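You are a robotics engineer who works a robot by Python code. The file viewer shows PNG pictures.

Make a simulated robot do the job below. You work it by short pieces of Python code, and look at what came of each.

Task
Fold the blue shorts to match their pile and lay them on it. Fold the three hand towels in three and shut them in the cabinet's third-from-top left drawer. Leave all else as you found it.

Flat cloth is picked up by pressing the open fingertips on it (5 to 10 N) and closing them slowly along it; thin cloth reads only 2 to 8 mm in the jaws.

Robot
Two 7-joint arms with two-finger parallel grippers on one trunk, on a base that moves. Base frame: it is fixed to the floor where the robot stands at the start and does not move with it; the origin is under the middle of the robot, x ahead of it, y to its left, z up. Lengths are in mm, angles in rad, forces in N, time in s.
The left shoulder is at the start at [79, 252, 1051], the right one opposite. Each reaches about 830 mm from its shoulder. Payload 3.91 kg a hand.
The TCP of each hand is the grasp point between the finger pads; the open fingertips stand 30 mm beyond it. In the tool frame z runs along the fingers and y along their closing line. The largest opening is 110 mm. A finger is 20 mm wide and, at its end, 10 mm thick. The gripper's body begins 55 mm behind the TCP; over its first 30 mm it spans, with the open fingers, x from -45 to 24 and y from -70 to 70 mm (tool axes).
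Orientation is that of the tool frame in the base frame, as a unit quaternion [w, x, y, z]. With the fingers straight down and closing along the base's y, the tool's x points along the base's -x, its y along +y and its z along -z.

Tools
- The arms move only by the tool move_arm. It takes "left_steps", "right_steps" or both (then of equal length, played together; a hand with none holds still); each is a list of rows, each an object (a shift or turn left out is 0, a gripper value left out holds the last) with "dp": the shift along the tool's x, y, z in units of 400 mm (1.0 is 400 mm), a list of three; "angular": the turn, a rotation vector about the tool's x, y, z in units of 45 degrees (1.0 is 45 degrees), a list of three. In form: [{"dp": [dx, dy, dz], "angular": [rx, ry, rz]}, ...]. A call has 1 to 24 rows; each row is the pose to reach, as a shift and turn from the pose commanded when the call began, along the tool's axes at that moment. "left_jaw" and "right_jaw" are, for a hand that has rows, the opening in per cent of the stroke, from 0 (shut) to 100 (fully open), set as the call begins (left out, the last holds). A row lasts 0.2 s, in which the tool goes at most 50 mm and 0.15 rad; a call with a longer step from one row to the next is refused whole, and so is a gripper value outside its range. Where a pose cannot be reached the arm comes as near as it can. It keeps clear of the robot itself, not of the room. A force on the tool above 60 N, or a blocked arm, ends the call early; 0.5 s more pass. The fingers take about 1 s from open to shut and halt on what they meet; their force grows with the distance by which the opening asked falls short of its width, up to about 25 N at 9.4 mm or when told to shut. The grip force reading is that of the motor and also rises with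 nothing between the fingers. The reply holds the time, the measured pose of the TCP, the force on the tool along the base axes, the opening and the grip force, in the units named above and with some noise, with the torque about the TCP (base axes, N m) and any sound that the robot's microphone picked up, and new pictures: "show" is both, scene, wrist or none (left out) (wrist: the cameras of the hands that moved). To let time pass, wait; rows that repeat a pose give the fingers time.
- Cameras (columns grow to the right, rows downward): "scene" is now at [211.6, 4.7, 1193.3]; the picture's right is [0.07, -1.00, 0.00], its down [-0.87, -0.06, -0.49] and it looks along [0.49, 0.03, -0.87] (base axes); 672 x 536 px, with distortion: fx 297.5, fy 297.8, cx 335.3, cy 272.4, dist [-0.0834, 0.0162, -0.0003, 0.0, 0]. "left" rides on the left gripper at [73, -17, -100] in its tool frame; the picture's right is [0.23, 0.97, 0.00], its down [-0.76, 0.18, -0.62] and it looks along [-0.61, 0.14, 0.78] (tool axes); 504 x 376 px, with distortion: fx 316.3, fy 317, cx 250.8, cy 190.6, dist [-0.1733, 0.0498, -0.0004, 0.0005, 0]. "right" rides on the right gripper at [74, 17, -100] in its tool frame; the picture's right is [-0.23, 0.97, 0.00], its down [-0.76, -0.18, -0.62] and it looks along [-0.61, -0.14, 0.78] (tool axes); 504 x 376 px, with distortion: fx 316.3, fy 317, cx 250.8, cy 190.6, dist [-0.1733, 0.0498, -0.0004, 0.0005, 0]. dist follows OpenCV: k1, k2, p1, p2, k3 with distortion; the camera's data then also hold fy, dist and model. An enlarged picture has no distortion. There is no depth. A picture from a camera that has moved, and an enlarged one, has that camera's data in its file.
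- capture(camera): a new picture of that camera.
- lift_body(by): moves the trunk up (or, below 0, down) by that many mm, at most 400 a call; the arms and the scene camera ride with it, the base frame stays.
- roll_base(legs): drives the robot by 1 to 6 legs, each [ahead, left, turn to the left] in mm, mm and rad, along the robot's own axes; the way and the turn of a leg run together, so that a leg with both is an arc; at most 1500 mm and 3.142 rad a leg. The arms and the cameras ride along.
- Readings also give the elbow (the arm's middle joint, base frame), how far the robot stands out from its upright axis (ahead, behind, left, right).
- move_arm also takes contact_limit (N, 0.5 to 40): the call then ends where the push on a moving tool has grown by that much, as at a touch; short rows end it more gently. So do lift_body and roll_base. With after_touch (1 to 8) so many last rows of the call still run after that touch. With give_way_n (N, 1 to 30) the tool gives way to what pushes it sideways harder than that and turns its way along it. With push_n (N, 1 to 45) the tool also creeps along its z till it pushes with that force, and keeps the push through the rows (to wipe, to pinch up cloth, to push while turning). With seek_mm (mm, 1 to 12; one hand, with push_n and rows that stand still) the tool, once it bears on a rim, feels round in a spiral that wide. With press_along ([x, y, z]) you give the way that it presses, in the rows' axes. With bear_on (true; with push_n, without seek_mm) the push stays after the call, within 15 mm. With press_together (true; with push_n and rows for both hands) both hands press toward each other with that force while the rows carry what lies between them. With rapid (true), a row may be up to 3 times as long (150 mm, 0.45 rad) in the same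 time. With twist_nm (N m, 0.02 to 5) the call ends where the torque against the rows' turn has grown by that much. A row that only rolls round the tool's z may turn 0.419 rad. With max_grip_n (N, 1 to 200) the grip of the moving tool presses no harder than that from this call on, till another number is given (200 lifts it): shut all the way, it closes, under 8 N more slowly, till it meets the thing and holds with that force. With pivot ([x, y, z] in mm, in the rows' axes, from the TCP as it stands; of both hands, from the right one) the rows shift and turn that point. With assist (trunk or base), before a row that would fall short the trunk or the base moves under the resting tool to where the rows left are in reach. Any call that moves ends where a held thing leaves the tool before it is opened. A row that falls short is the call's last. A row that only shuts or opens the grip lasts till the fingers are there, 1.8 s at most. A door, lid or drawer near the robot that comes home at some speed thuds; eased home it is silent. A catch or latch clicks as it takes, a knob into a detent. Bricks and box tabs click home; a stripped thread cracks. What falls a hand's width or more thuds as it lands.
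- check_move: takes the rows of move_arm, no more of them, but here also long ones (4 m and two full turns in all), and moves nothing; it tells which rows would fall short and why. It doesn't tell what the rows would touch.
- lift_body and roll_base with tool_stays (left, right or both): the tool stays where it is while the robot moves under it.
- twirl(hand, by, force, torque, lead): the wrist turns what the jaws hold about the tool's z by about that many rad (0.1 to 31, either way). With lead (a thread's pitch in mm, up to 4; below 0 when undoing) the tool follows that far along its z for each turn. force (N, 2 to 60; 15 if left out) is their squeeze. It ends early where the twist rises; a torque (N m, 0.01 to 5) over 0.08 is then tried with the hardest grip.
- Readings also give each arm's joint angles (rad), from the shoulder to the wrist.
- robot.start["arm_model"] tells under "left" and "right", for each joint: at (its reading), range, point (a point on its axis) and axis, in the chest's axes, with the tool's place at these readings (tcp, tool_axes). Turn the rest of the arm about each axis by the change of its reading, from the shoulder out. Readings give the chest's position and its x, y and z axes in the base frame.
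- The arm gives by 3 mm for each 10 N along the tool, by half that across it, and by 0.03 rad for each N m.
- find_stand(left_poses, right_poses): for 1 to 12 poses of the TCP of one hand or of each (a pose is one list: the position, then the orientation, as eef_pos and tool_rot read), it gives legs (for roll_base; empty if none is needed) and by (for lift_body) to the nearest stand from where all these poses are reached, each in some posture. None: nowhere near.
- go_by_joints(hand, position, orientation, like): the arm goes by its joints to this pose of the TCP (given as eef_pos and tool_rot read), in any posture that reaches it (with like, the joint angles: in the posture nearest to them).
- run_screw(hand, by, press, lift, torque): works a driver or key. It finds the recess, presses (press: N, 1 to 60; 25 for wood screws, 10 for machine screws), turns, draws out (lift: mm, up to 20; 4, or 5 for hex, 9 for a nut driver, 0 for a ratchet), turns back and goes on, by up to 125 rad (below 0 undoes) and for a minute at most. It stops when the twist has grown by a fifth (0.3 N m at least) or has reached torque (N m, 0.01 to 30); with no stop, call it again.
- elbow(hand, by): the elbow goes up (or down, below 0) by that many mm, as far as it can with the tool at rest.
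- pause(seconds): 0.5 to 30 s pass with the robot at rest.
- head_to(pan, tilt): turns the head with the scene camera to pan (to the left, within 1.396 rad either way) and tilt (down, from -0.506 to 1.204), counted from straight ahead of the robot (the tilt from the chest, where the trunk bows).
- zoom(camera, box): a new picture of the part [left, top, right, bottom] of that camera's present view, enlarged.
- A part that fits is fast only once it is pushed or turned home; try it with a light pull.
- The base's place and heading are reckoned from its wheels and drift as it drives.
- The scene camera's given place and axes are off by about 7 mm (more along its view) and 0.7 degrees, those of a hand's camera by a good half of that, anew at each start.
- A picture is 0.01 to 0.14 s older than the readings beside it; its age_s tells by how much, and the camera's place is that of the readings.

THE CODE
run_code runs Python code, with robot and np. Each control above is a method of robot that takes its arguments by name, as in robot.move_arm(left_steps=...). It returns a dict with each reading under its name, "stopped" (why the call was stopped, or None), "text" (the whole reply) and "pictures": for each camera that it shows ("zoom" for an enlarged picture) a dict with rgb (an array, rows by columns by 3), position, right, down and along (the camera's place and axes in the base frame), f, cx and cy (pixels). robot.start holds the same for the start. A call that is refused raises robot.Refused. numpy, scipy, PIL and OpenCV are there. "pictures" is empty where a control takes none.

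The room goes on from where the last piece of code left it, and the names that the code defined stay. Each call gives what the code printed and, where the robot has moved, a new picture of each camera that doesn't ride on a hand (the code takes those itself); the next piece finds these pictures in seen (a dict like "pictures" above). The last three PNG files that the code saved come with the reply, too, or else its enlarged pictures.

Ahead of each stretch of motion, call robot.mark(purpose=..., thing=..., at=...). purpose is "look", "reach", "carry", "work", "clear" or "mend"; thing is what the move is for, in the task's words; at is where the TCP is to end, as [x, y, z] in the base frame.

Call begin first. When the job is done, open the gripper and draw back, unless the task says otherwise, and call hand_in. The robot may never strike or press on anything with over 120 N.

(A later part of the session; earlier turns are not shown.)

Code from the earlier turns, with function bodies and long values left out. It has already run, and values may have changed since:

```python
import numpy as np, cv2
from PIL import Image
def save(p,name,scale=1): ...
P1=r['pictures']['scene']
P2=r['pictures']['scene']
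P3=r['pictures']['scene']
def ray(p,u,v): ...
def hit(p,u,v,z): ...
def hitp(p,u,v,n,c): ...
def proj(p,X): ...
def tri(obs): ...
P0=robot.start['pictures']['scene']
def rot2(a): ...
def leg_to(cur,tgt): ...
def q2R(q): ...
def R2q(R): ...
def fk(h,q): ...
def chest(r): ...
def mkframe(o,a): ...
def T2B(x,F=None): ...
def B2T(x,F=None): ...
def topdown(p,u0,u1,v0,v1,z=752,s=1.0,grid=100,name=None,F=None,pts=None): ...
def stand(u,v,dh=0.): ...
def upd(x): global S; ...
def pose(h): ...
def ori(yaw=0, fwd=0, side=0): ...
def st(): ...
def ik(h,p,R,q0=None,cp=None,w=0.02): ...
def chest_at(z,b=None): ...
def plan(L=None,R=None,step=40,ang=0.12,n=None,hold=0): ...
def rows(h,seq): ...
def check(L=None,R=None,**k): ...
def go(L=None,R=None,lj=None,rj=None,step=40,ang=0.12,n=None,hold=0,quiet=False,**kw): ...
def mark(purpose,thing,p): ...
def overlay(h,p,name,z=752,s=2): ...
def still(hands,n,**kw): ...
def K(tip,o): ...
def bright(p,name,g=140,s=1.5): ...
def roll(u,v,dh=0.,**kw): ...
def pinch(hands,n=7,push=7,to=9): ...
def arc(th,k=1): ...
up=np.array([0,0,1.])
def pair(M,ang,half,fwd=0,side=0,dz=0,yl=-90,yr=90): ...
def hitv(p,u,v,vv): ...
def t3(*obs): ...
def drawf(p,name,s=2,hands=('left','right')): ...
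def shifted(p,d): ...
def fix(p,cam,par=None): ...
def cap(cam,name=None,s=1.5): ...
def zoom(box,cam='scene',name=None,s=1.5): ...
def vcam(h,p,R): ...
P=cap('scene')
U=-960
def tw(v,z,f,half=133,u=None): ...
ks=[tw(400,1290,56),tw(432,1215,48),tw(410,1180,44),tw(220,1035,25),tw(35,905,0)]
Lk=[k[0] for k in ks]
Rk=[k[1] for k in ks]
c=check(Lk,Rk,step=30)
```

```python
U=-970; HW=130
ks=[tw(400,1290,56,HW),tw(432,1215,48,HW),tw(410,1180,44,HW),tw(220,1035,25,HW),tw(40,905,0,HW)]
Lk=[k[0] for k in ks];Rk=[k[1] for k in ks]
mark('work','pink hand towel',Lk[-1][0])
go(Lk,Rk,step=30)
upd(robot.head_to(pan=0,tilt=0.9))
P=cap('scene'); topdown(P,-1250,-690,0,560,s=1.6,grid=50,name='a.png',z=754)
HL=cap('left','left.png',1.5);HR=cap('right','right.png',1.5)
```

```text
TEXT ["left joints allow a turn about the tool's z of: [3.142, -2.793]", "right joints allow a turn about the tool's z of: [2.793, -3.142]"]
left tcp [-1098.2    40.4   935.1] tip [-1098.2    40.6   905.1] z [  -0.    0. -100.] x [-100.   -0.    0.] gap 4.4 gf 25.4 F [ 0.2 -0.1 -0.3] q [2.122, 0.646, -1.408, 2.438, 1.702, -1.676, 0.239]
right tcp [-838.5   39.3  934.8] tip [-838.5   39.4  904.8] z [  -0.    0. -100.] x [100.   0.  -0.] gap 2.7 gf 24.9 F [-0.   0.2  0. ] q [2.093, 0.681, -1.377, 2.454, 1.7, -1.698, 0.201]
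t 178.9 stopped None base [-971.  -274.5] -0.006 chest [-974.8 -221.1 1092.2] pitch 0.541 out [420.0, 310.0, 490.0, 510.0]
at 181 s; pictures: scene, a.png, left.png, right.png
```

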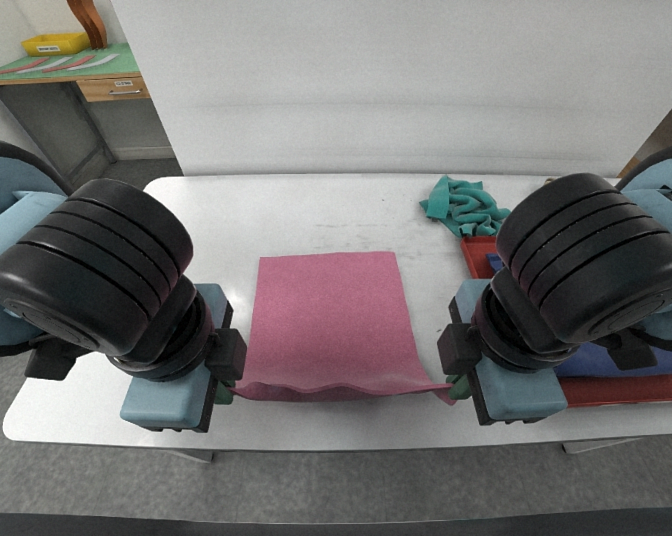

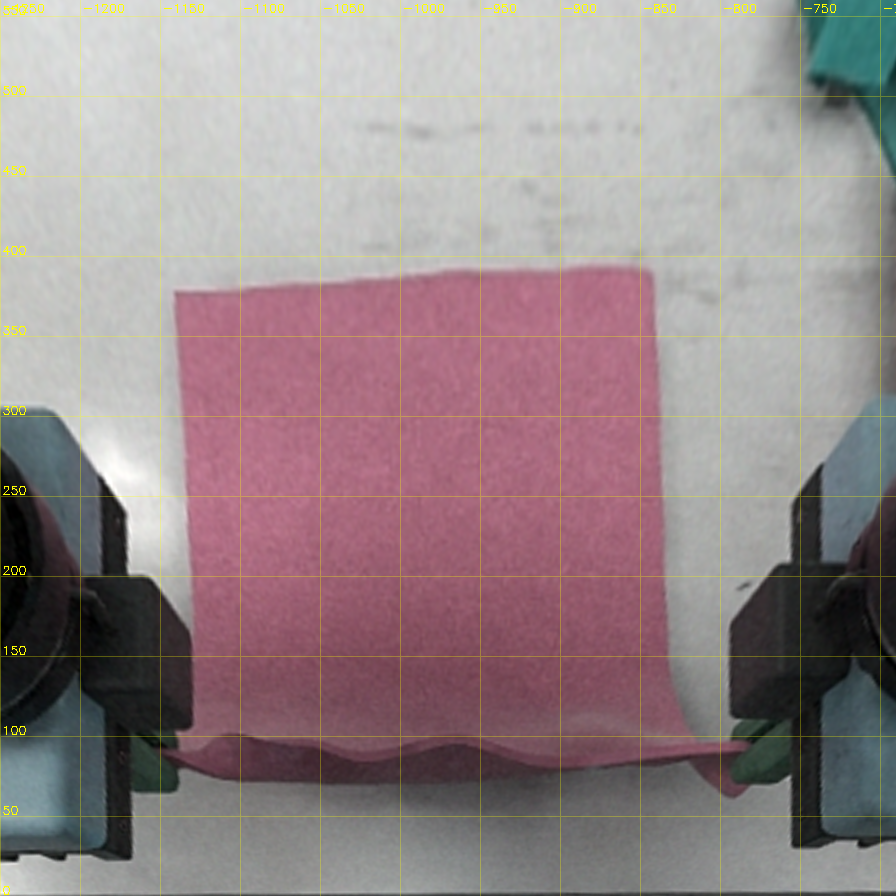

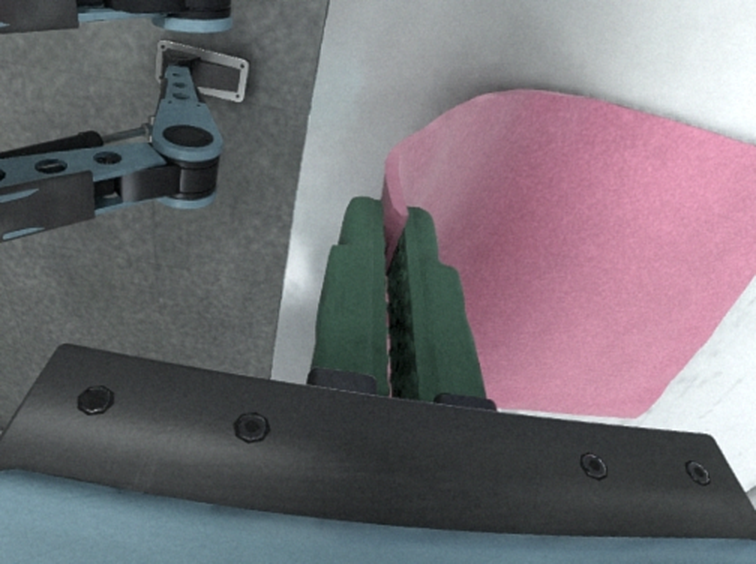

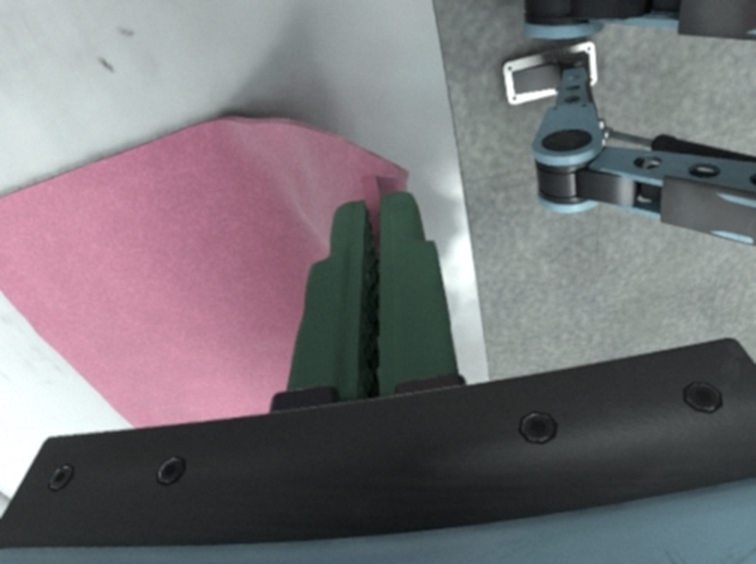

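```python
def tw2(u,v,z,f,ang,half): return pair([u,v,z],ang,half,f)
for fe in (-30,-20,-10,0):
    ks=[tw2(-974,62,885,0,1,130),tw2(-979,130,868,fe*.3,2,130),tw2(-982,190,822,fe*.7,2.7,130),tw2(-984,220,767,fe,2.7,130)]
    Lk=[k[0] for k in ks];Rk=[k[1] for k in ks]
    print(fe); c=check(Lk,Rk,step=22)
    if 'every row is in reach' in c['text']:
        mark('work','pink hand towel',Lk[-1][0])
        go(Lk,Rk,step=22)
        P=cap('scene'); topdown(P,-1250,-690,0,560,s=1.6,grid=50,name='a.png',z=757)
        HL=cap('left','left.png',1.5);HR=cap('right','right.png',1.5)
        break
```

```text
-30
rows 12 every row is in reach
TEXT ["left joints allow a turn about the tool's z of: [2.269, -3.665]", "right joints allow a turn about the tool's z of: [3.84, -2.094]"]
left tcp [-1112.7   228.1   791.8] tip [-1112.6   213.1   765.8] z [  0. -50. -87.] x [-100.   -4.    2.] gap 4.4 gf 25.5 F [ 0.4 -0.  -0.1] q [1.859, 0.4, -1.536, 1.26, 1.773, -1.777, -0.642]
right tcp [-853.2  241.2  791.8] tip [-853.4  226.1  765.9] z [ -1. -50. -86.] x [100.   4.  -3.] gap 2.7 gf 24.8 F [ 0.1 -0.3  0.5] q [1.861, 0.314, -1.525, 1.143, 1.759, -1.794, -0.764]
t 183.9 stopped None base [-971.  -274.5] -0.006 chest [-974.8 -220.8 1091.7] pitch 0.542 out [680.0, 310.0, 420.0, 400.0]
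at 184 s; pictures: scene, a.png, left.png, right.png
```

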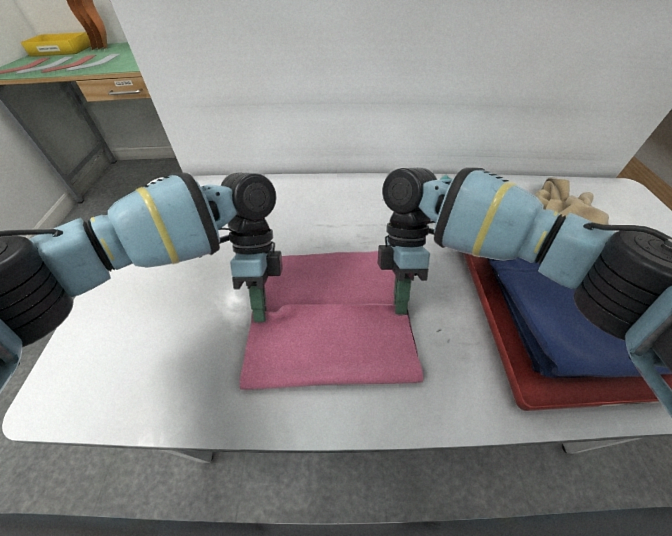

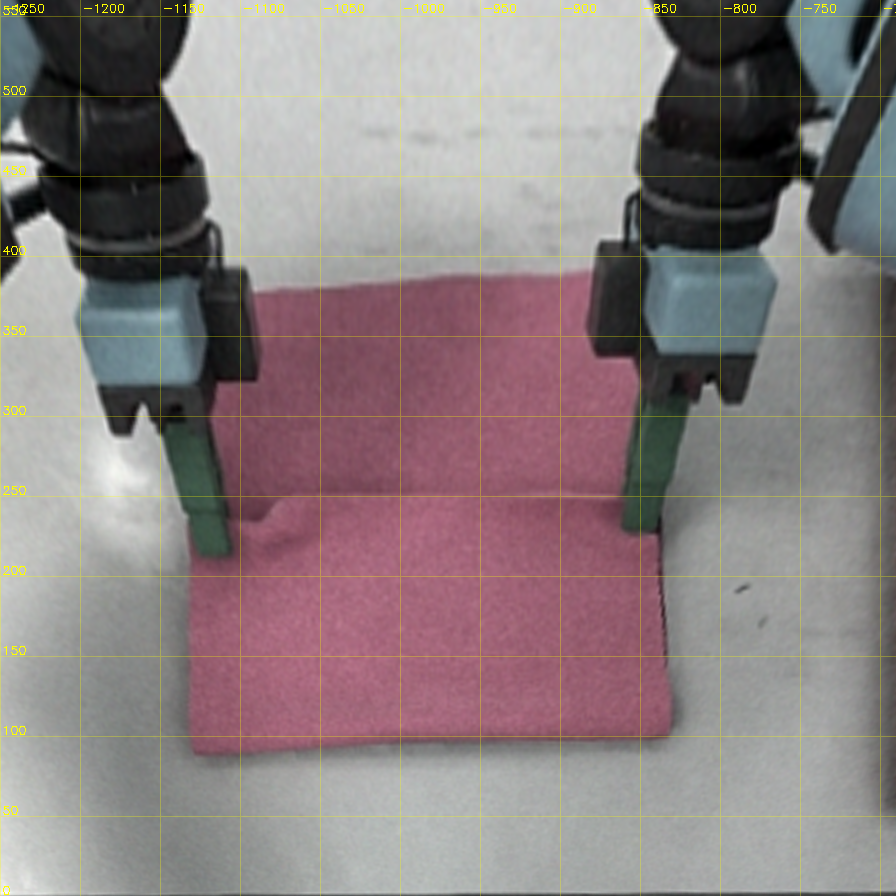

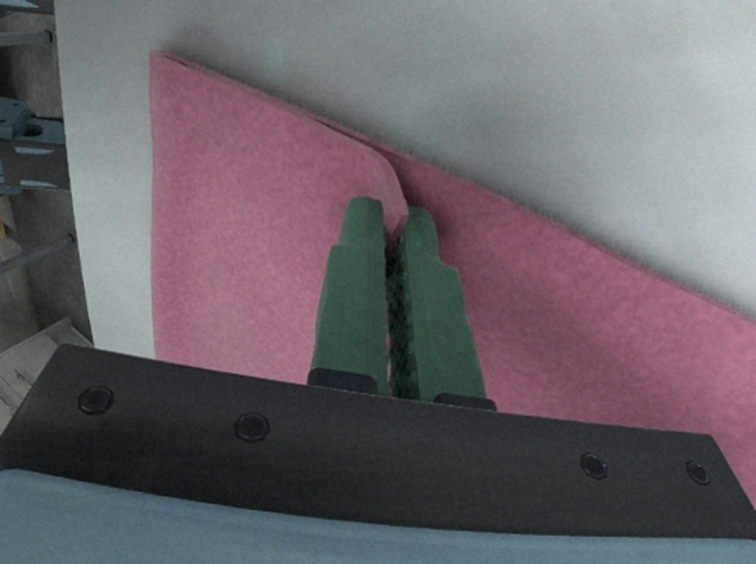

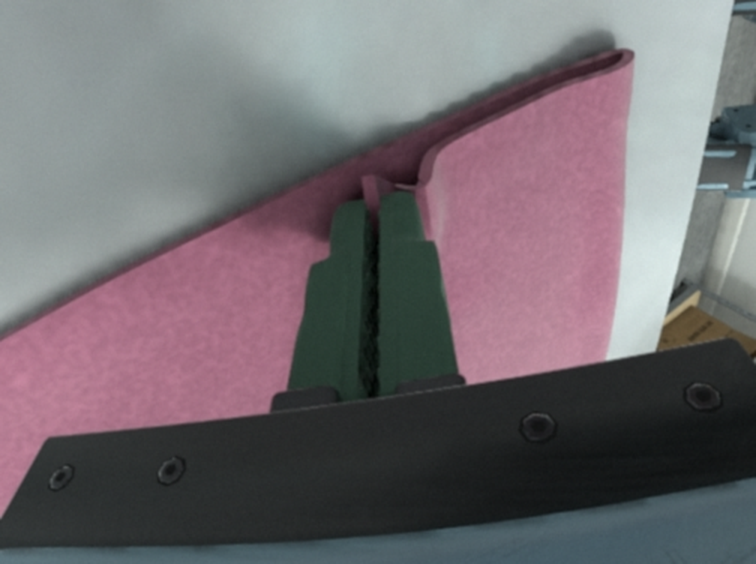

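```python
mark('clear','pink hand towel',[-1113,260,810])
still(['left','right'],1,left_jaw=34,right_jaw=34)
gl=np.array([-1122,367,0.]); gr=np.array([-860,380,0.])
Lk=[K([-1114,235,778],ori(-87,-26)),K([-1118,300,800],ori(-87,-12)),K(gl+[0,0,785],ori(-87,-2))]
Rk=[K([-854,248,778],ori(93,-26)),K([-857,312,800],ori(93,-12)),K(gr+[0,0,785],ori(93,-2))]
c=check(Lk+[K(gl+[0,0,750],ori(-87,-2))],Rk+[K(gr+[0,0,750],ori(93,-2))],step=28)
if 'every row is in reach' in c['text']:
    mark('reach','pink hand towel',Lk[-1][0])
    go(Lk,Rk,step=28)
    HL=cap('left'); overlay('left',HL,'left.png',z=753); HR=cap('right'); overlay('right',HR,'right.png',z=753)
```

```text
rows 7 every row is in reach
TEXT ["left joints allow a turn about the tool's z of: [2.094, -3.84]", "right joints allow a turn about the tool's z of: [4.014, -1.92]"]
left tcp [-1122.2   368.1   813.5] tip [-1122.4   367.    783.5] z [  -1.   -4. -100.] x [-100.   -6.    1.] gap 37.6 gf 0.0 F [-0.1 -0.4 -0.2] q [1.97, 0.297, -1.552, 0.983, 1.489, -1.51, -0.82]
right tcp [-859.9  381.6  811.3] tip [-859.6  380.4  781.3] z [   1.   -4. -100.] x [100.   5.   1.] gap 37.7 gf 0.0 F [ 0.3 -0.3  0.3] q [1.974, 0.138, -1.557, 0.775, 1.492, -1.506, -0.99]
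t 186.5 stopped None base [-971.  -274.5] -0.006 chest [-974.7 -221.3 1091.1] pitch 0.542 out [720.0, 310.0, 390.0, 340.0]
at 186 s; pictures: scene, left.png, right.png
```

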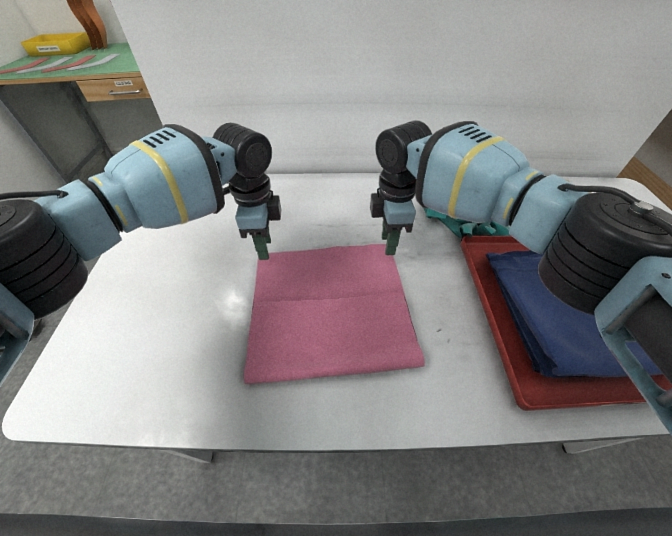

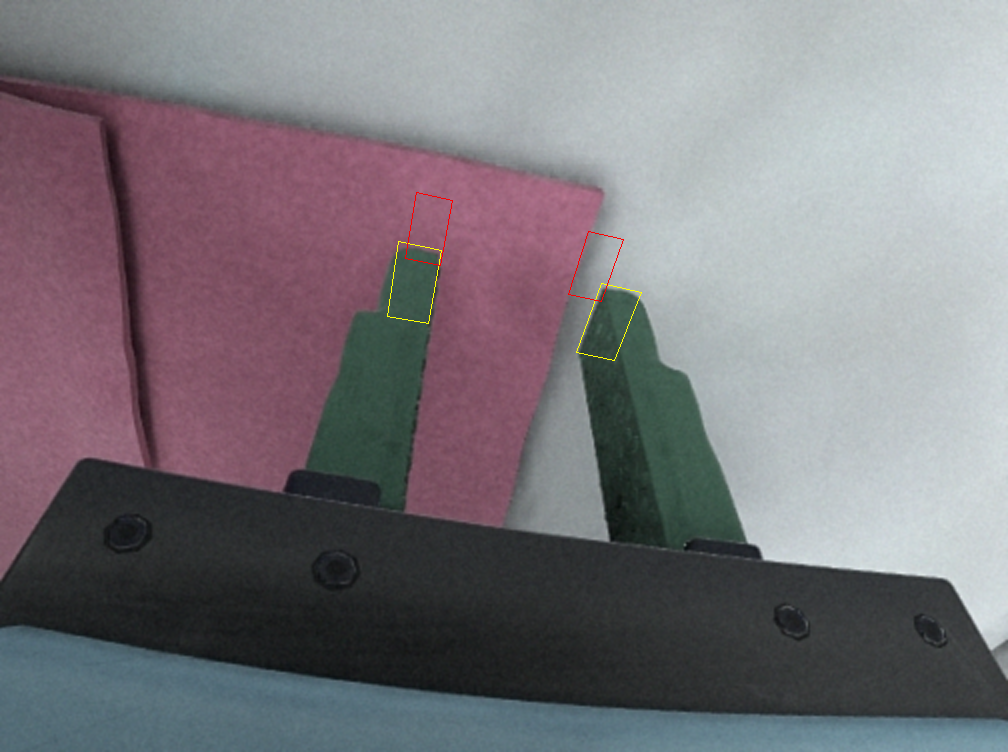

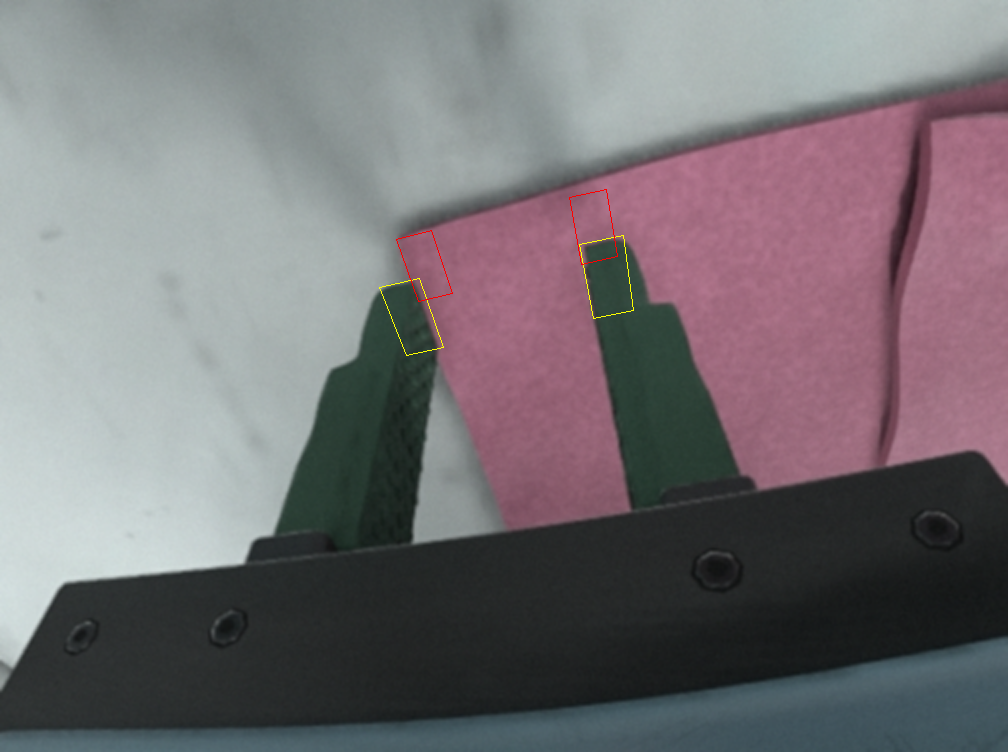

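```python
cl=B2T(hit(HL,603/2,190/2,753)); cr=B2T(hit(HR,398/2,235/2,753)); print(cl,cr,np.linalg.norm(cl-cr))
P=cap('scene'); nl=B2T(hit(P,245,384,755)); nr=B2T(hit(P,425,366,755)); print(nl,nr, B2T(hit(HL,102/2,117/2,757)),B2T(hit(HR,932/2,120/2,757)))
e=(cr-cl)/np.linalg.norm(cr-cl); e[2]=0; f=np.array([-e[1],e[0],0]); ang=np.degrees(np.arctan2(e[1],e[0])); print(ang)
gl=cl+19*e-13*f; gr=cr-19*e-13*f; gl[2]=762; gr[2]=763
Lk=[K(gl,ori(-90+ang,-2))];Rk=[K(gr,ori(90+ang,-2))]
c=check(Lk+[K(gl-[0,0,12],ori(-90+ang,-2))],Rk+[K(gr-[0,0,12],ori(90+ang,-2))])
if 'every row is in reach' in c['text']:
    mark('reach','pink hand towel',Lk[-1][0])
    go(Lk,Rk,step=20,quiet=True)
    still(['left','right'],6,push_n=7); st()
    mark('work','pink hand towel',pose('left')[0])
    pinch(['left','right'],n=3)
    HL=cap('left','left.png',1.5);HR=cap('right','right.png',1.5)
```

```text
[-1145.7   384.1   753. ] [-850.1  407.8  753. ] 296.4737054251788
[-1121.7    96.7   755. ] [-823.3  125.9  755. ] [-1131.1   250.4   757. ] [-840.8  263.5  757. ]
4.579214052110606
rows 1 every row is in reach
TEXT ["left joints allow a turn about the tool's z of: [2.094, -3.84]", "right joints allow a turn about the tool's z of: [4.014, -1.745]"]
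left tcp [-1126.1   373.3   781.9] tip [-1126.    372.3   751.9] z [   0.   -4. -100.] x [-100.   -7.   -0.] gap 37.4 gf 0.0 F [-0.4  0.2  7.2] q [1.918, 0.271, -1.546, 0.901, 1.466, -1.459, -0.86]
right tcp [-868.   394.1  785.5] tip [-868.2  393.   755.5] z [  -1.   -4. -100.] x [100.   8.  -1.] gap 37.6 gf 0.1 F [-0.3  0.7  7.1] q [1.932, 0.026, -1.543, 0.545, 1.482, -1.457, -1.138]
t 188.8 stopped None base [-971.  -274.4] -0.006 chest [-974.7 -221.7 1091.4] pitch 0.541 out [730.0, 310.0, 380.0, 310.0]
slow [(9.0, 0.3), (10.2, 1.6)] 192.4
full [(4.8, 17.0), (4.1, 9.2)] 197.9
at 198 s; pictures: scene, left.png, right.png
```

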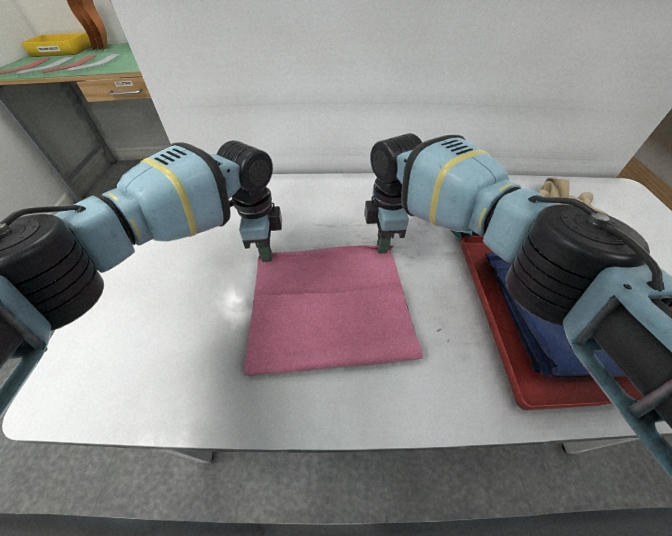

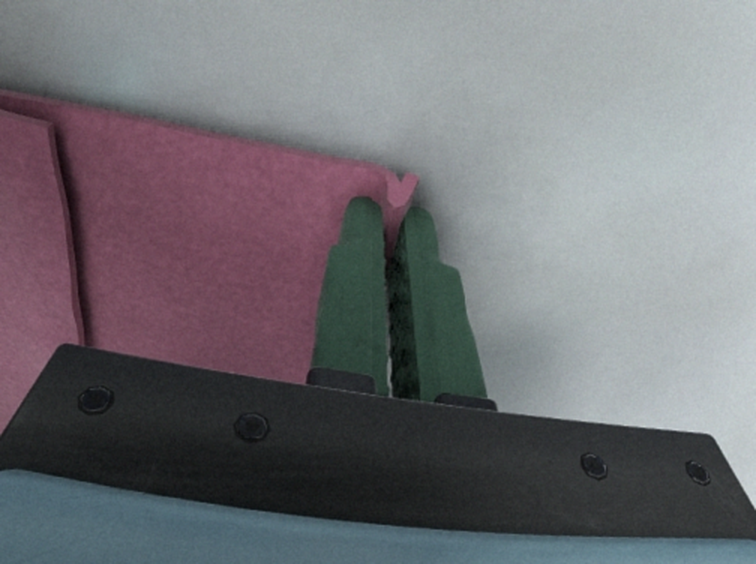

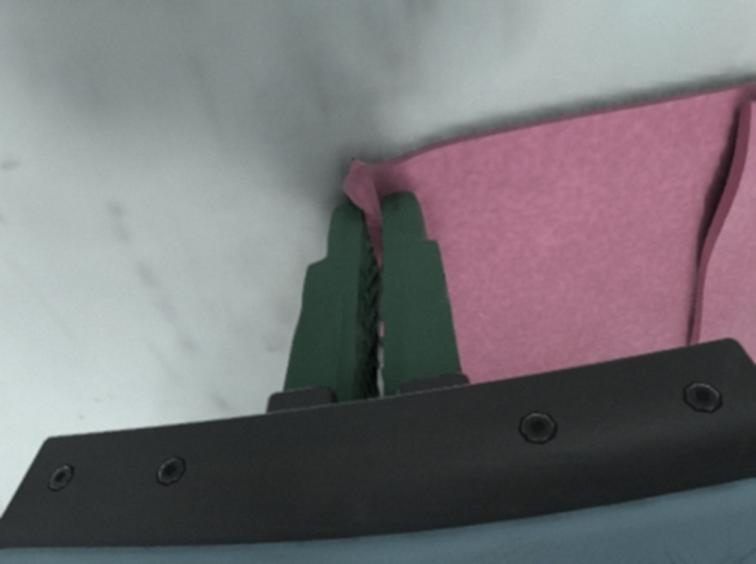

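```python
pl=pose('left')[0]+30*pose('left')[1][:,2]; pr=pose('right')[0]+30*pose('right')[1][:,2]
M0=(pl+pr)/2; half=np.linalg.norm((pl-pr)[:2])/2+1; ang=5.0; f=np.array([-np.sin(np.radians(ang)),np.cos(np.radians(ang)),0])
Rr=106; C=M0-Rr*f; C[2]=757
def arcp(th,k): t=np.radians(th); return C+Rr*k*(np.cos(t)*f+np.sin(t)*up)
ks=[pair(arcp(th,k),ang,half,fw) for th,k,fw in ((20,.99,0),(55,.97,6),(90,.96,14),(125,.95,24),(152,.98,31),(168,1.02,35))]
Lk=[k[0] for k in ks];Rk=[k[1] for k in ks]
c=check(Lk,Rk,step=22)
if 'every row is in reach' in c['text']:
    mark('work','pink hand towel',Lk[-1][0])
    go(Lk,Rk,step=22)
    P=cap('scene'); topdown(P,-1250,-690,0,460,s=1.6,grid=50,name='a.png',z=760)
    HL=cap('left','left.png',1.5);HR=cap('right','right.png',1.5)
```

```text
rows 15 every row is in reach
TEXT ["left joints allow a turn about the tool's z of: [4.014, -4.189]", "right joints allow a turn about the tool's z of: [4.363, -3.84]"]
off target left [-1.  -0.4 -4. ] 0.013
left tcp [-1108.6   142.6   800.1] tip [-1108.3   159.6   775.4] z [  1.  57. -82.] x [-100.   -6.   -6.] gap 4.4 gf 15.8 F [1.9 0.2 0. ] q [1.836, 0.691, -1.784, 2.389, 0.545, -1.578, 0.286]
right tcp [-850.4  165.2  801.2] tip [-850.5  182.3  776.6] z [ -0.  57. -82.] x [100.   8.   5.] gap 3.6 gf 8.9 F [-2.2 -0.1  0.2] q [1.88, 0.642, -1.787, 2.302, 0.59, -1.534, 0.094]
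t 201.4 stopped None base [-971.  -274.5] -0.006 chest [-974.7 -221.  1091.3] pitch 0.542 out [470.0, 310.0, 510.0, 500.0]
at 201 s; pictures: scene, a.png, left.png, right.png
```

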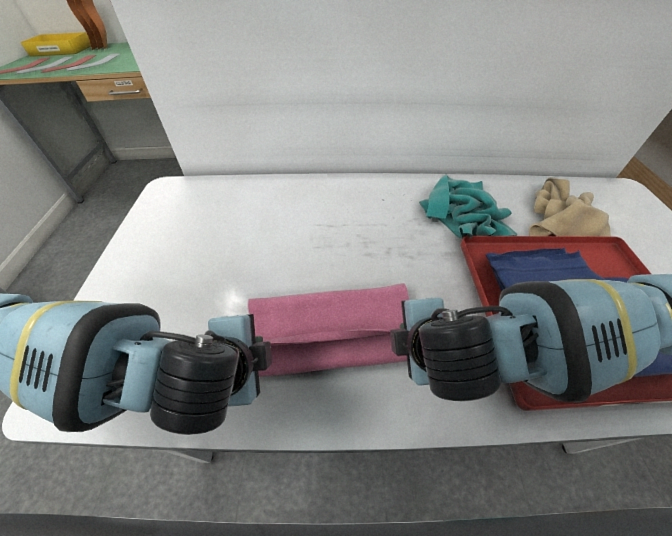

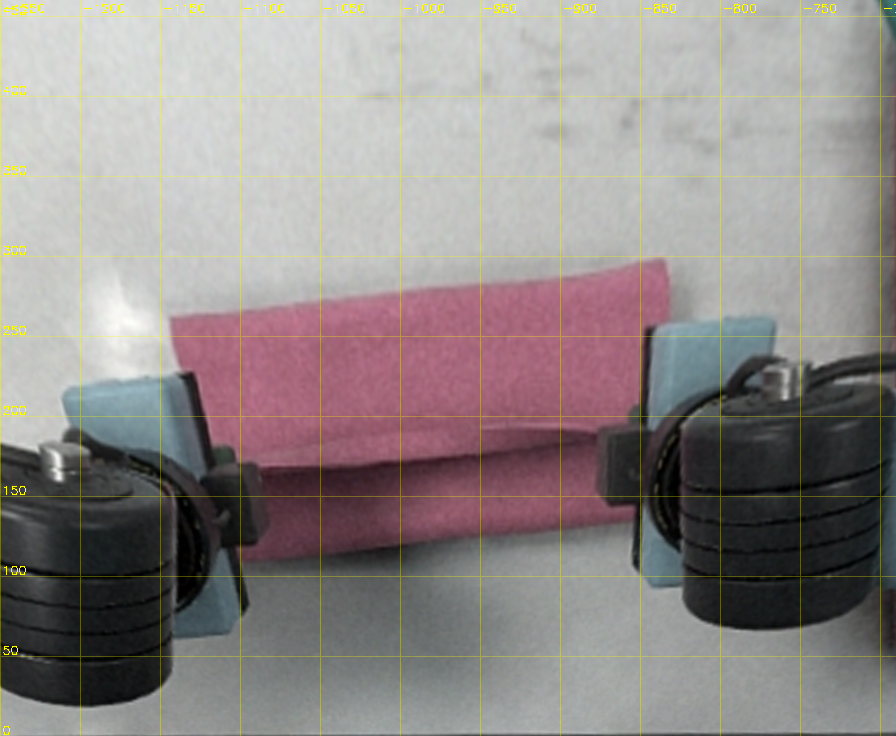

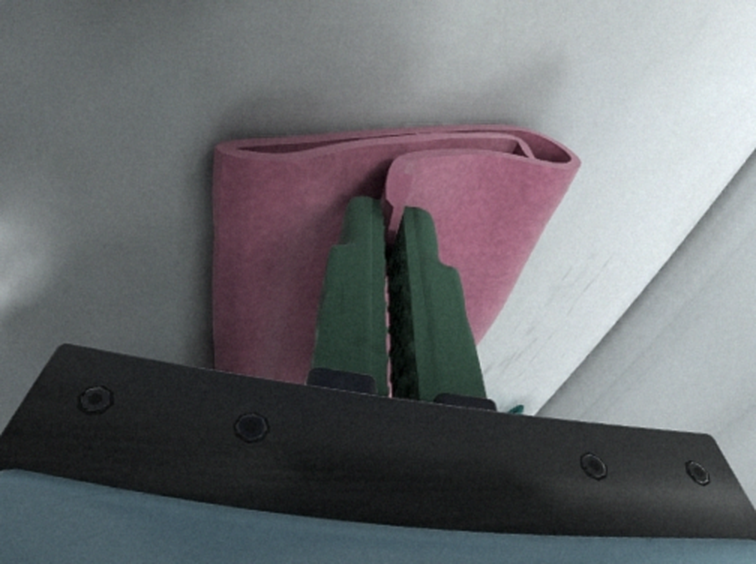

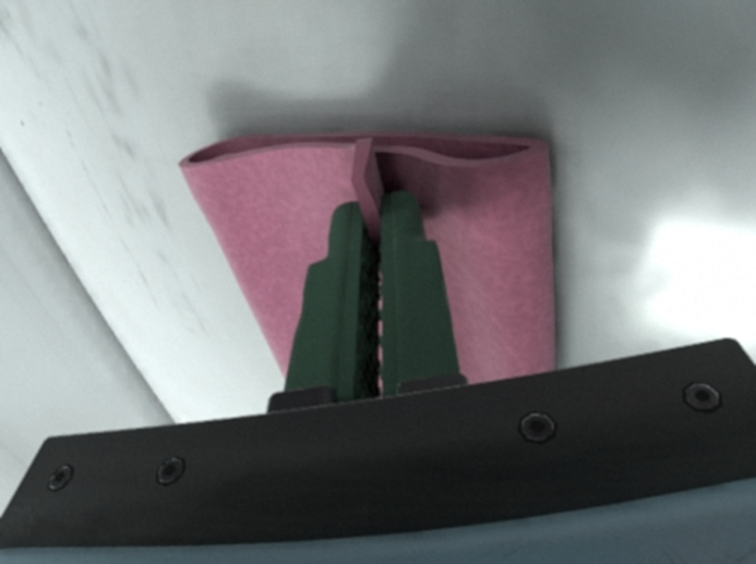

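```python
E=arcp(168,1.02)
k=pair(E-10*f,ang,half-1,35); go([k[0]],[k[1]],step=10,quiet=True)
mark('clear','pink hand towel',[-1108,80,850])
still(['left','right'],1,left_jaw=28,right_jaw=28)
ks=[pair(E-25*f-4*up,ang,half,22),pair(E-62*f-7*up,ang,half,8),pair(E-70*f+45*up,ang,half+10,0)]
Lk=[k[0] for k in ks];Rk=[k[1] for k in ks]
c=check(Lk,Rk,step=22)
if 'every row is in reach' in c['text']:
    go(Lk,Rk,step=22)
    P=cap('scene'); topdown(P,-1250,-690,0,460,s=1.6,grid=50,name='a.png',z=760)
    HL=cap('left','left.png',1.5);HR=cap('right','right.png',1.5)
```

```text
TEXT ["left joints allow a turn about the tool's z of: [4.014, -4.189]", "right joints allow a turn about the tool's z of: [4.363, -3.84]"]
rows 7 every row is in reach
TEXT ["left joints allow a turn about the tool's z of: [3.142, -2.967]", "right joints allow a turn about the tool's z of: [3.142, -2.793]"]
left tcp [-1111.6    88.8   854.8] tip [-1111.6    89.    824.8] z [  -0.    1. -100.] x [-100.   -8.    0.] gap 30.4 gf 0.0 F [ 0.1 -0.3 -0.2] q [1.948, 0.709, -1.525, 2.309, 1.431, -1.609, 0.11]
right tcp [-833.2  113.4  854.6] tip [-833.5  113.2  824.6] z [  -1.   -1. -100.] x [100.   9.  -1.] gap 30.6 gf 0.1 F [ 0.  -0.2  0. ] q [1.993, 0.712, -1.564, 2.22, 1.461, -1.56, -0.154]
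t 204.8 stopped None base [-971.  -274.5] -0.006 chest [-974.8 -220.8 1091.1] pitch 0.543 out [450.0, 310.0, 510.0, 510.0]
at 205 s; pictures: scene, a.png, left.png, right.png
```

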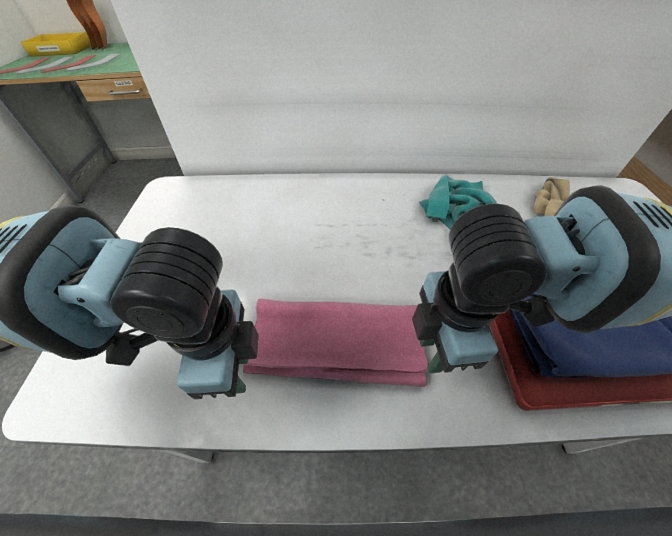

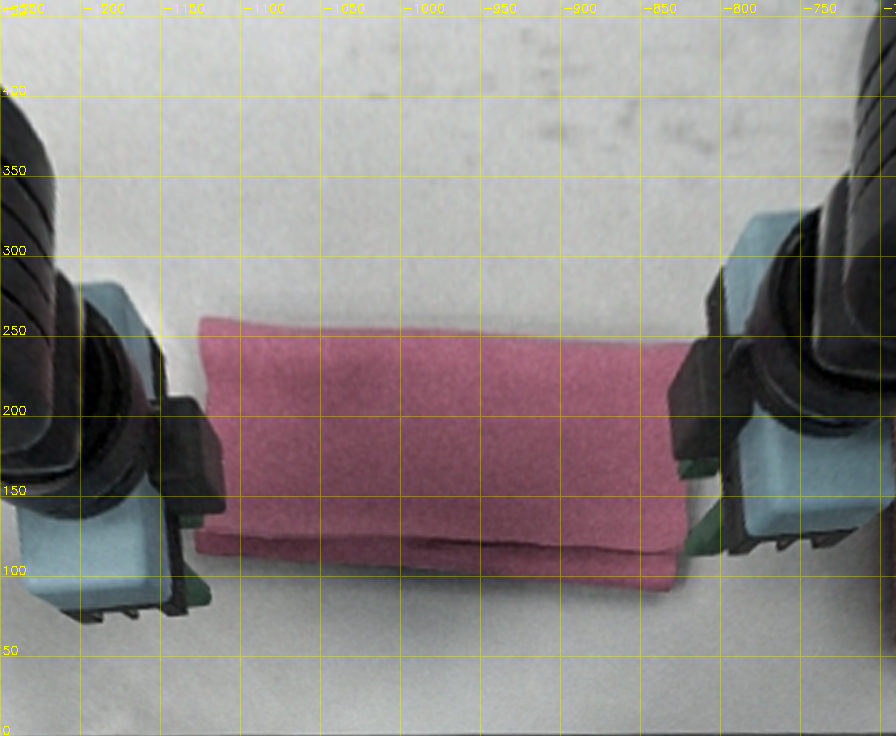

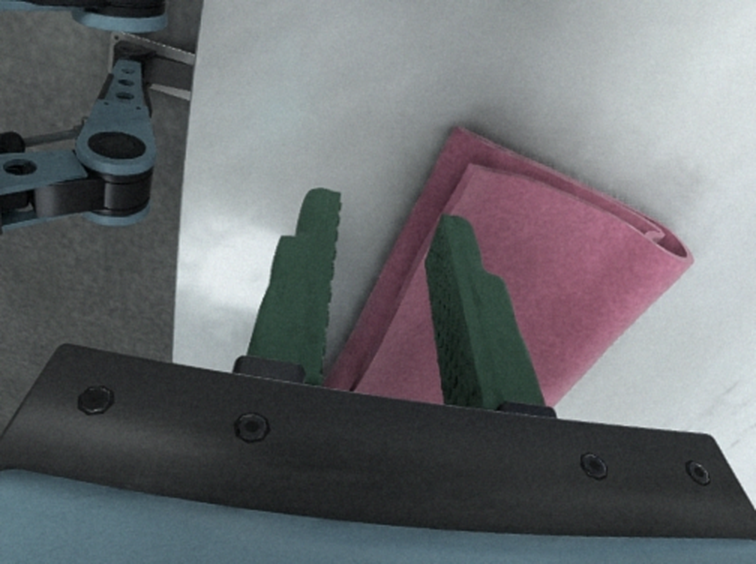

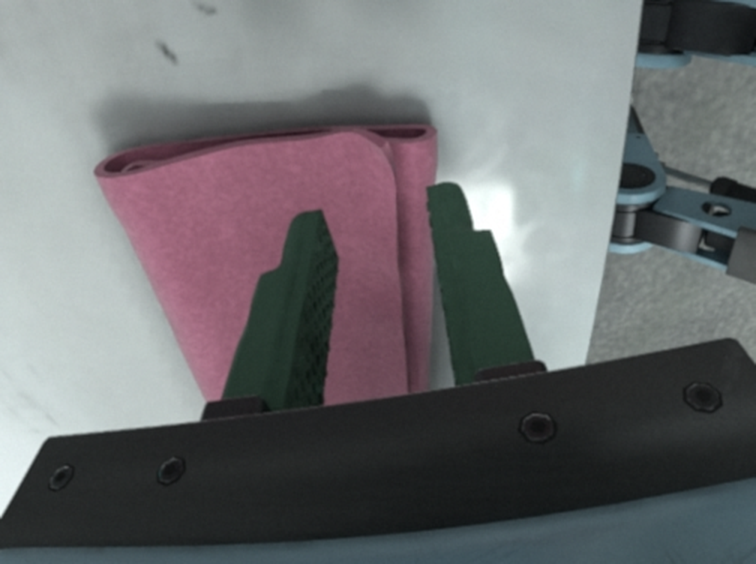

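```python
Q0,Q1,Q2,Q3=[fix(p,'scene') for p in (P0,P1,P2,P3)]
a=hit(Q0,57,137,913);b=hit(Q0,672,265,913);c_=hit(Q3,449,208,913); print(a,b,c_, np.arctan2(*(a-b)[[0,1]]),np.arctan2(*(a-c_)[[0,1]]))
th=-0.207; nC=np.array([np.cos(th),np.sin(th),0]); eC=np.array([-np.sin(th),np.cos(th),0])
def cab(x): return np.array([x@nC,x@eC,x[2]])
print('edge',cab(a),cab(b),cab(c_))
for n,o in dict(h1l=[(Q0,163,200),(Q1,394,310),(Q2,545,427)],h1r=[(Q0,260,223),(Q1,462,385)],h2l=[(Q0,194,245),(Q1,386,352),(Q2,520,475)],h3l=[(Q0,216,277),(Q1,381,386),(Q2,501,512)],h3r=[(Q0,285,295),(Q1,427,456)]).items():
    X,e=tri(o); print(n,cab(X),e)
for d in (490,505):
    print(d,{n:cab(hitp(Q0,u,v,nC,d)).round() for n,(u,v) in dict(r1=(346,249),r2=(344,284),r3=(343,309),r4=(342,340),l1=(137,199),l2=(169,236),l3=(190,265),l4=(220,303)).items()})
    print({n:cab(hitp(Q0,u,v,nC,d-32)).round() for n,(u,v) in dict(h1l=(163,200),h1r=(260,223),h2l=(194,245),h3l=(216,277),h3r=(285,295),h4l=(231,295)).items()})
im=Image.fromarray(P0['rgb'][130:370,80:400]).resize((1280,960),Image.LANCZOS); im.save('a.png')
```

```text
[602.8 498.5 913. ] [ 411.7 -389.2  913. ] [  175.6 -1367.4   913. ] 0.21202223045111335 0.22506580475929155
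edge [487.5 611.7 913. ] [ 482.9 -296.3  913. ] [  452.9 -1302.1   913. ]
h1l [491.7 465.9 795.6] [0.6, 1.6, 1.2]
h1r [490.2 266.3 792.4] [0.3, 0.3]
h2l [499.1 476.4 637.7] [1.4, 1.7, 0.6]
h3l [499.7 476.2 489.4] [3.9, 2.4, 1.6]
h3r [500.5 273.4 479.7] [0.4, 0.4]
490 {'r1': array([490., 111., 773.]), 'r2': array([490., 112., 645.]), 'r3': array([490., 111., 514.]), 'r4': array([490., 109., 263.]), 'l1': array([490., 535., 782.]), 'l2': array([490., 525., 665.]), 'l3': array([490., 531., 536.]), 'l4': array([490., 534., 292.])}
{'h1l': array([458., 417., 842.]), 'h1r': array([458., 242., 837.]), 'h2l': array([458., 417., 713.]), 'h3l': array([458., 419., 581.]), 'h3r': array([458., 241., 584.]), 'h4l': array([458., 410., 487.])}
505 {'r1': array([505., 114., 751.]), 'r2': array([505., 115., 616.]), 'r3': array([505., 115., 478.]), 'r4': array([505., 113., 214.]), 'l1': array([505., 561., 760.]), 'l2': array([505., 550., 637.]), 'l3': array([505., 557., 502.]), 'l4': array([505., 559., 244.])}
{'h1l': array([473., 439., 821.]), 'h1r': array([473., 253., 816.]), 'h2l': array([473., 439., 685.]), 'h3l': array([473., 441., 545.]), 'h3r': array([473., 252., 547.]), 'h4l': array([473., 432., 445.])}
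at 205 s; pictures: a.png
```

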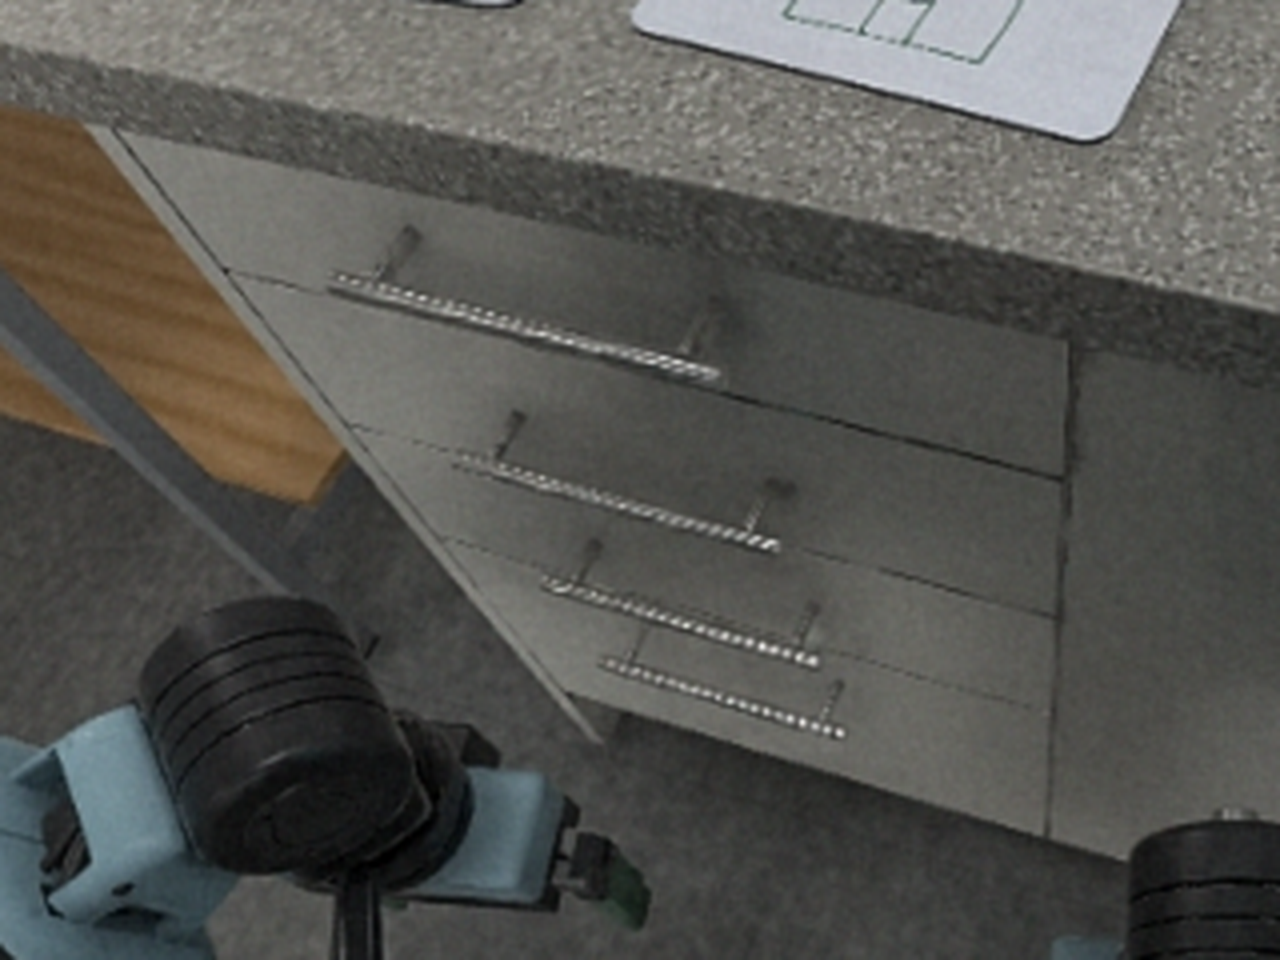

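```python
a=B2T(hit(HR,98/1.5,170/1.5,760)); b=B2T(hit(HR,437/1.5,128/1.5,757)); print(a,b)
g=(a+b)/2+np.array([-16,0,0]); g[2]=805; print(g)
Lk=[K(g+[-110,0,10],ori(-3,0,-3))]; Rk=[K([-760,150,900],ori(60,5))]
c=check(Lk,Rk)
if 'every row is in reach' in c['text']:
    mark('reach','pink hand towel',g+[0,0,30])
    go(Lk,Rk,lj=46,rj=45,quiet=True)
    roll(-861,-274,-0.006); st()
    HL=cap('left'); overlay('left',HL,'left.png',z=755)
```

```text
[-821.6  244.5  760. ] [-829.6   88.3  757. ]
[-841.6  166.4  805. ]
rows 12 every row is in reach
TEXT ["left joints allow a turn about the tool's z of: [4.363, -1.571]", "right joints allow a turn about the tool's z of: [2.618, -3.142]"]
left tcp [-836.5  166.9  843.9] tip [-838.   166.7  813.9] z [  -5.   -1. -100.] x [  -5. -100.    1.] gap 50.5 gf 0.0 F [ 0.1 -0.6 -0.2] q [1.916, 0.152, -1.492, 1.688, 1.388, -1.693, 1.475]
right tcp [-647.1  147.8  930.3] tip [-646.9  150.6  900.4] z [   0.    9. -100.] x [ 86. -50.  -4.] gap 49.6 gf 0.2 F [ 0.1 -0.3  0.3] q [2.122, 0.918, -1.447, 2.22, 1.562, -1.651, 0.248]
t 209.6 stopped None base [-862.5 -274.9] -0.007 chest [-861.4 -220.4 1090.9] pitch 0.543 out [490.0, 310.0, 330.0, 570.0]
at 210 s; pictures: scene, left.png
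```

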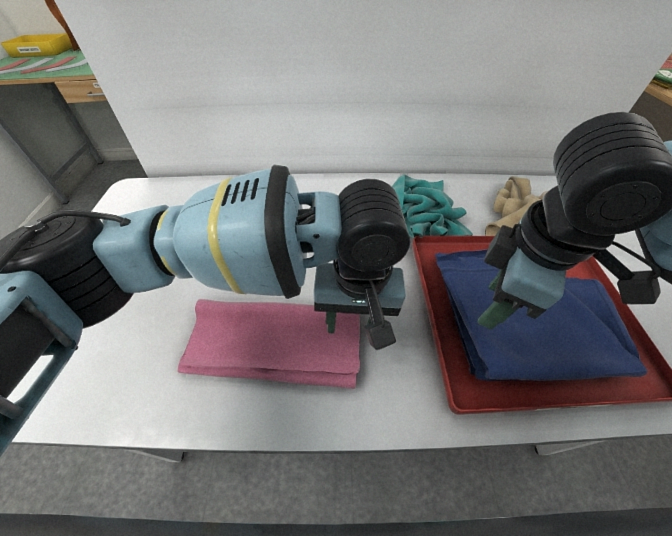

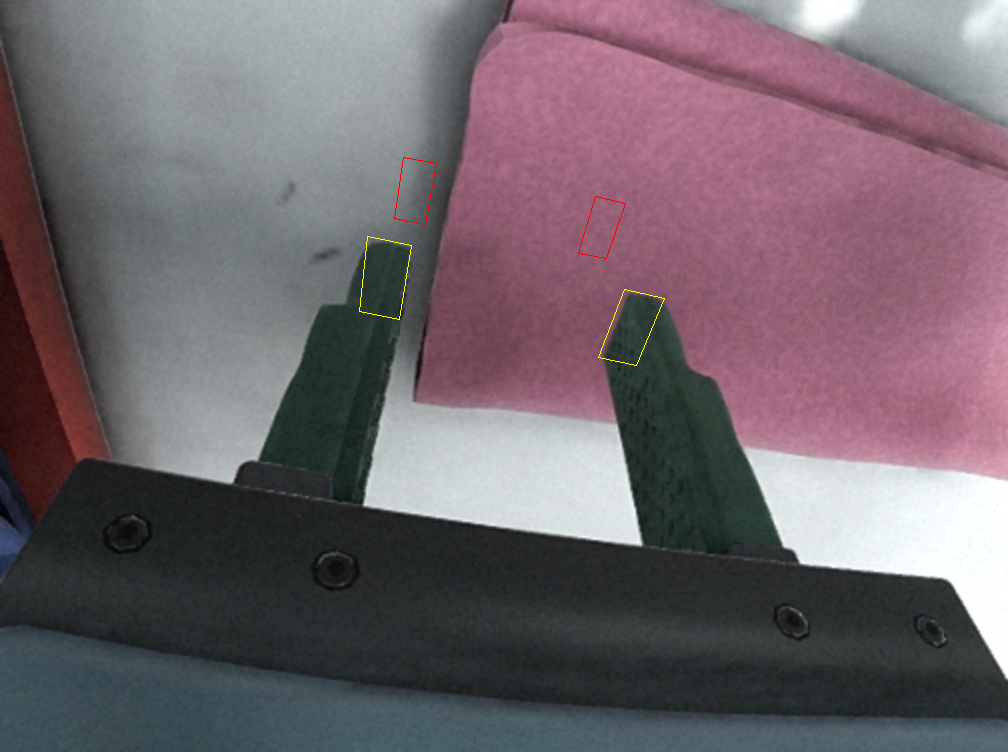

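```python
g=np.array([-843,165,767.]); o=ori(-3,0,-8)
c=check([K(g,o),K(g-[0,0,16],o)])
if 'every row is in reach' in c['text']:
    mark('reach','pink hand towel',g+[0,0,18])
    go([K(g,o)],step=25,quiet=True)
    still(['left'],7,push_n=8); st()
    mark('work','pink hand towel',pose('left')[0])
    pinch(['left'],n=3,push=8)
    HL=cap('left','left0.png',1.5)
    mark('carry','pink hand towel',[-900,175,930])
    go([K([-850,166,790],o),K([-890,175,900],ori(-3,3,-10))],step=28)
    HL=cap('left','left.png',1.5); Z=zoom([150,230,400,430],name='z1.png')
```

```text
rows 2 every row is in reach
TEXT ["left joints allow a turn about the tool's z of: [4.363, -1.571]"]
left tcp [-840.8  164.8  783.4] tip [-845.1  164.8  753.7] z [-14.   0. -99.] x [  -5. -100.    1.] gap 50.7 gf 0.0 F [ 1.7 -0.7  7.7] q [1.843, 0.112, -1.59, 1.614, 1.292, -1.677, 1.464]
right tcp [-647.   147.4  930.4] tip [-646.9  150.2  900.5] z [   0.    9. -100.] x [ 86. -50.  -4.] gap 49.6 gf 0.0 F [ 0.  -0.2  0.1] q [2.122, 0.918, -1.447, 2.22, 1.562, -1.649, 0.248]
t 212.2 stopped None base [-862.2 -275. ] -0.007 chest [-861.3 -220.8 1090.9] pitch 0.543 out [490.0, 310.0, 320.0, 570.0]
slow [(19.6, 4.8)] 215.8
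full [(13.4, 24.7)] 217.0
TEXT ["left joints allow a turn about the tool's z of: [4.363, -1.571]"]
off target left [-2.2 -0.2 -5.2] 0.01
left tcp [-887.   173.2  924.3] tip [-891.9  174.7  894.7] z [-16.   5. -99.] x [  -5. -100.   -4.] gap 10.9 gf 24.7 F [-0.5 -0.4 -1.2] q [2.211, 0.243, -1.585, 1.787, 1.609, -1.724, 1.496]
right tcp [-647.   147.6  930.4] tip [-646.9  150.4  900.5] z [   0.    9. -100.] x [ 86. -50.  -4.] gap 49.6 gf 0.0 F [-0.  -0.3 -0.3] q [2.122, 0.918, -1.447, 2.22, 1.562, -1.651, 0.248]
t 218.7 stopped None base [-862.2 -275. ] -0.007 chest [-861.4 -220.5 1090.8] pitch 0.543 out [490.0, 310.0, 350.0, 570.0]
at 219 s; pictures: scene, left0.png, left.png, z1.png
```

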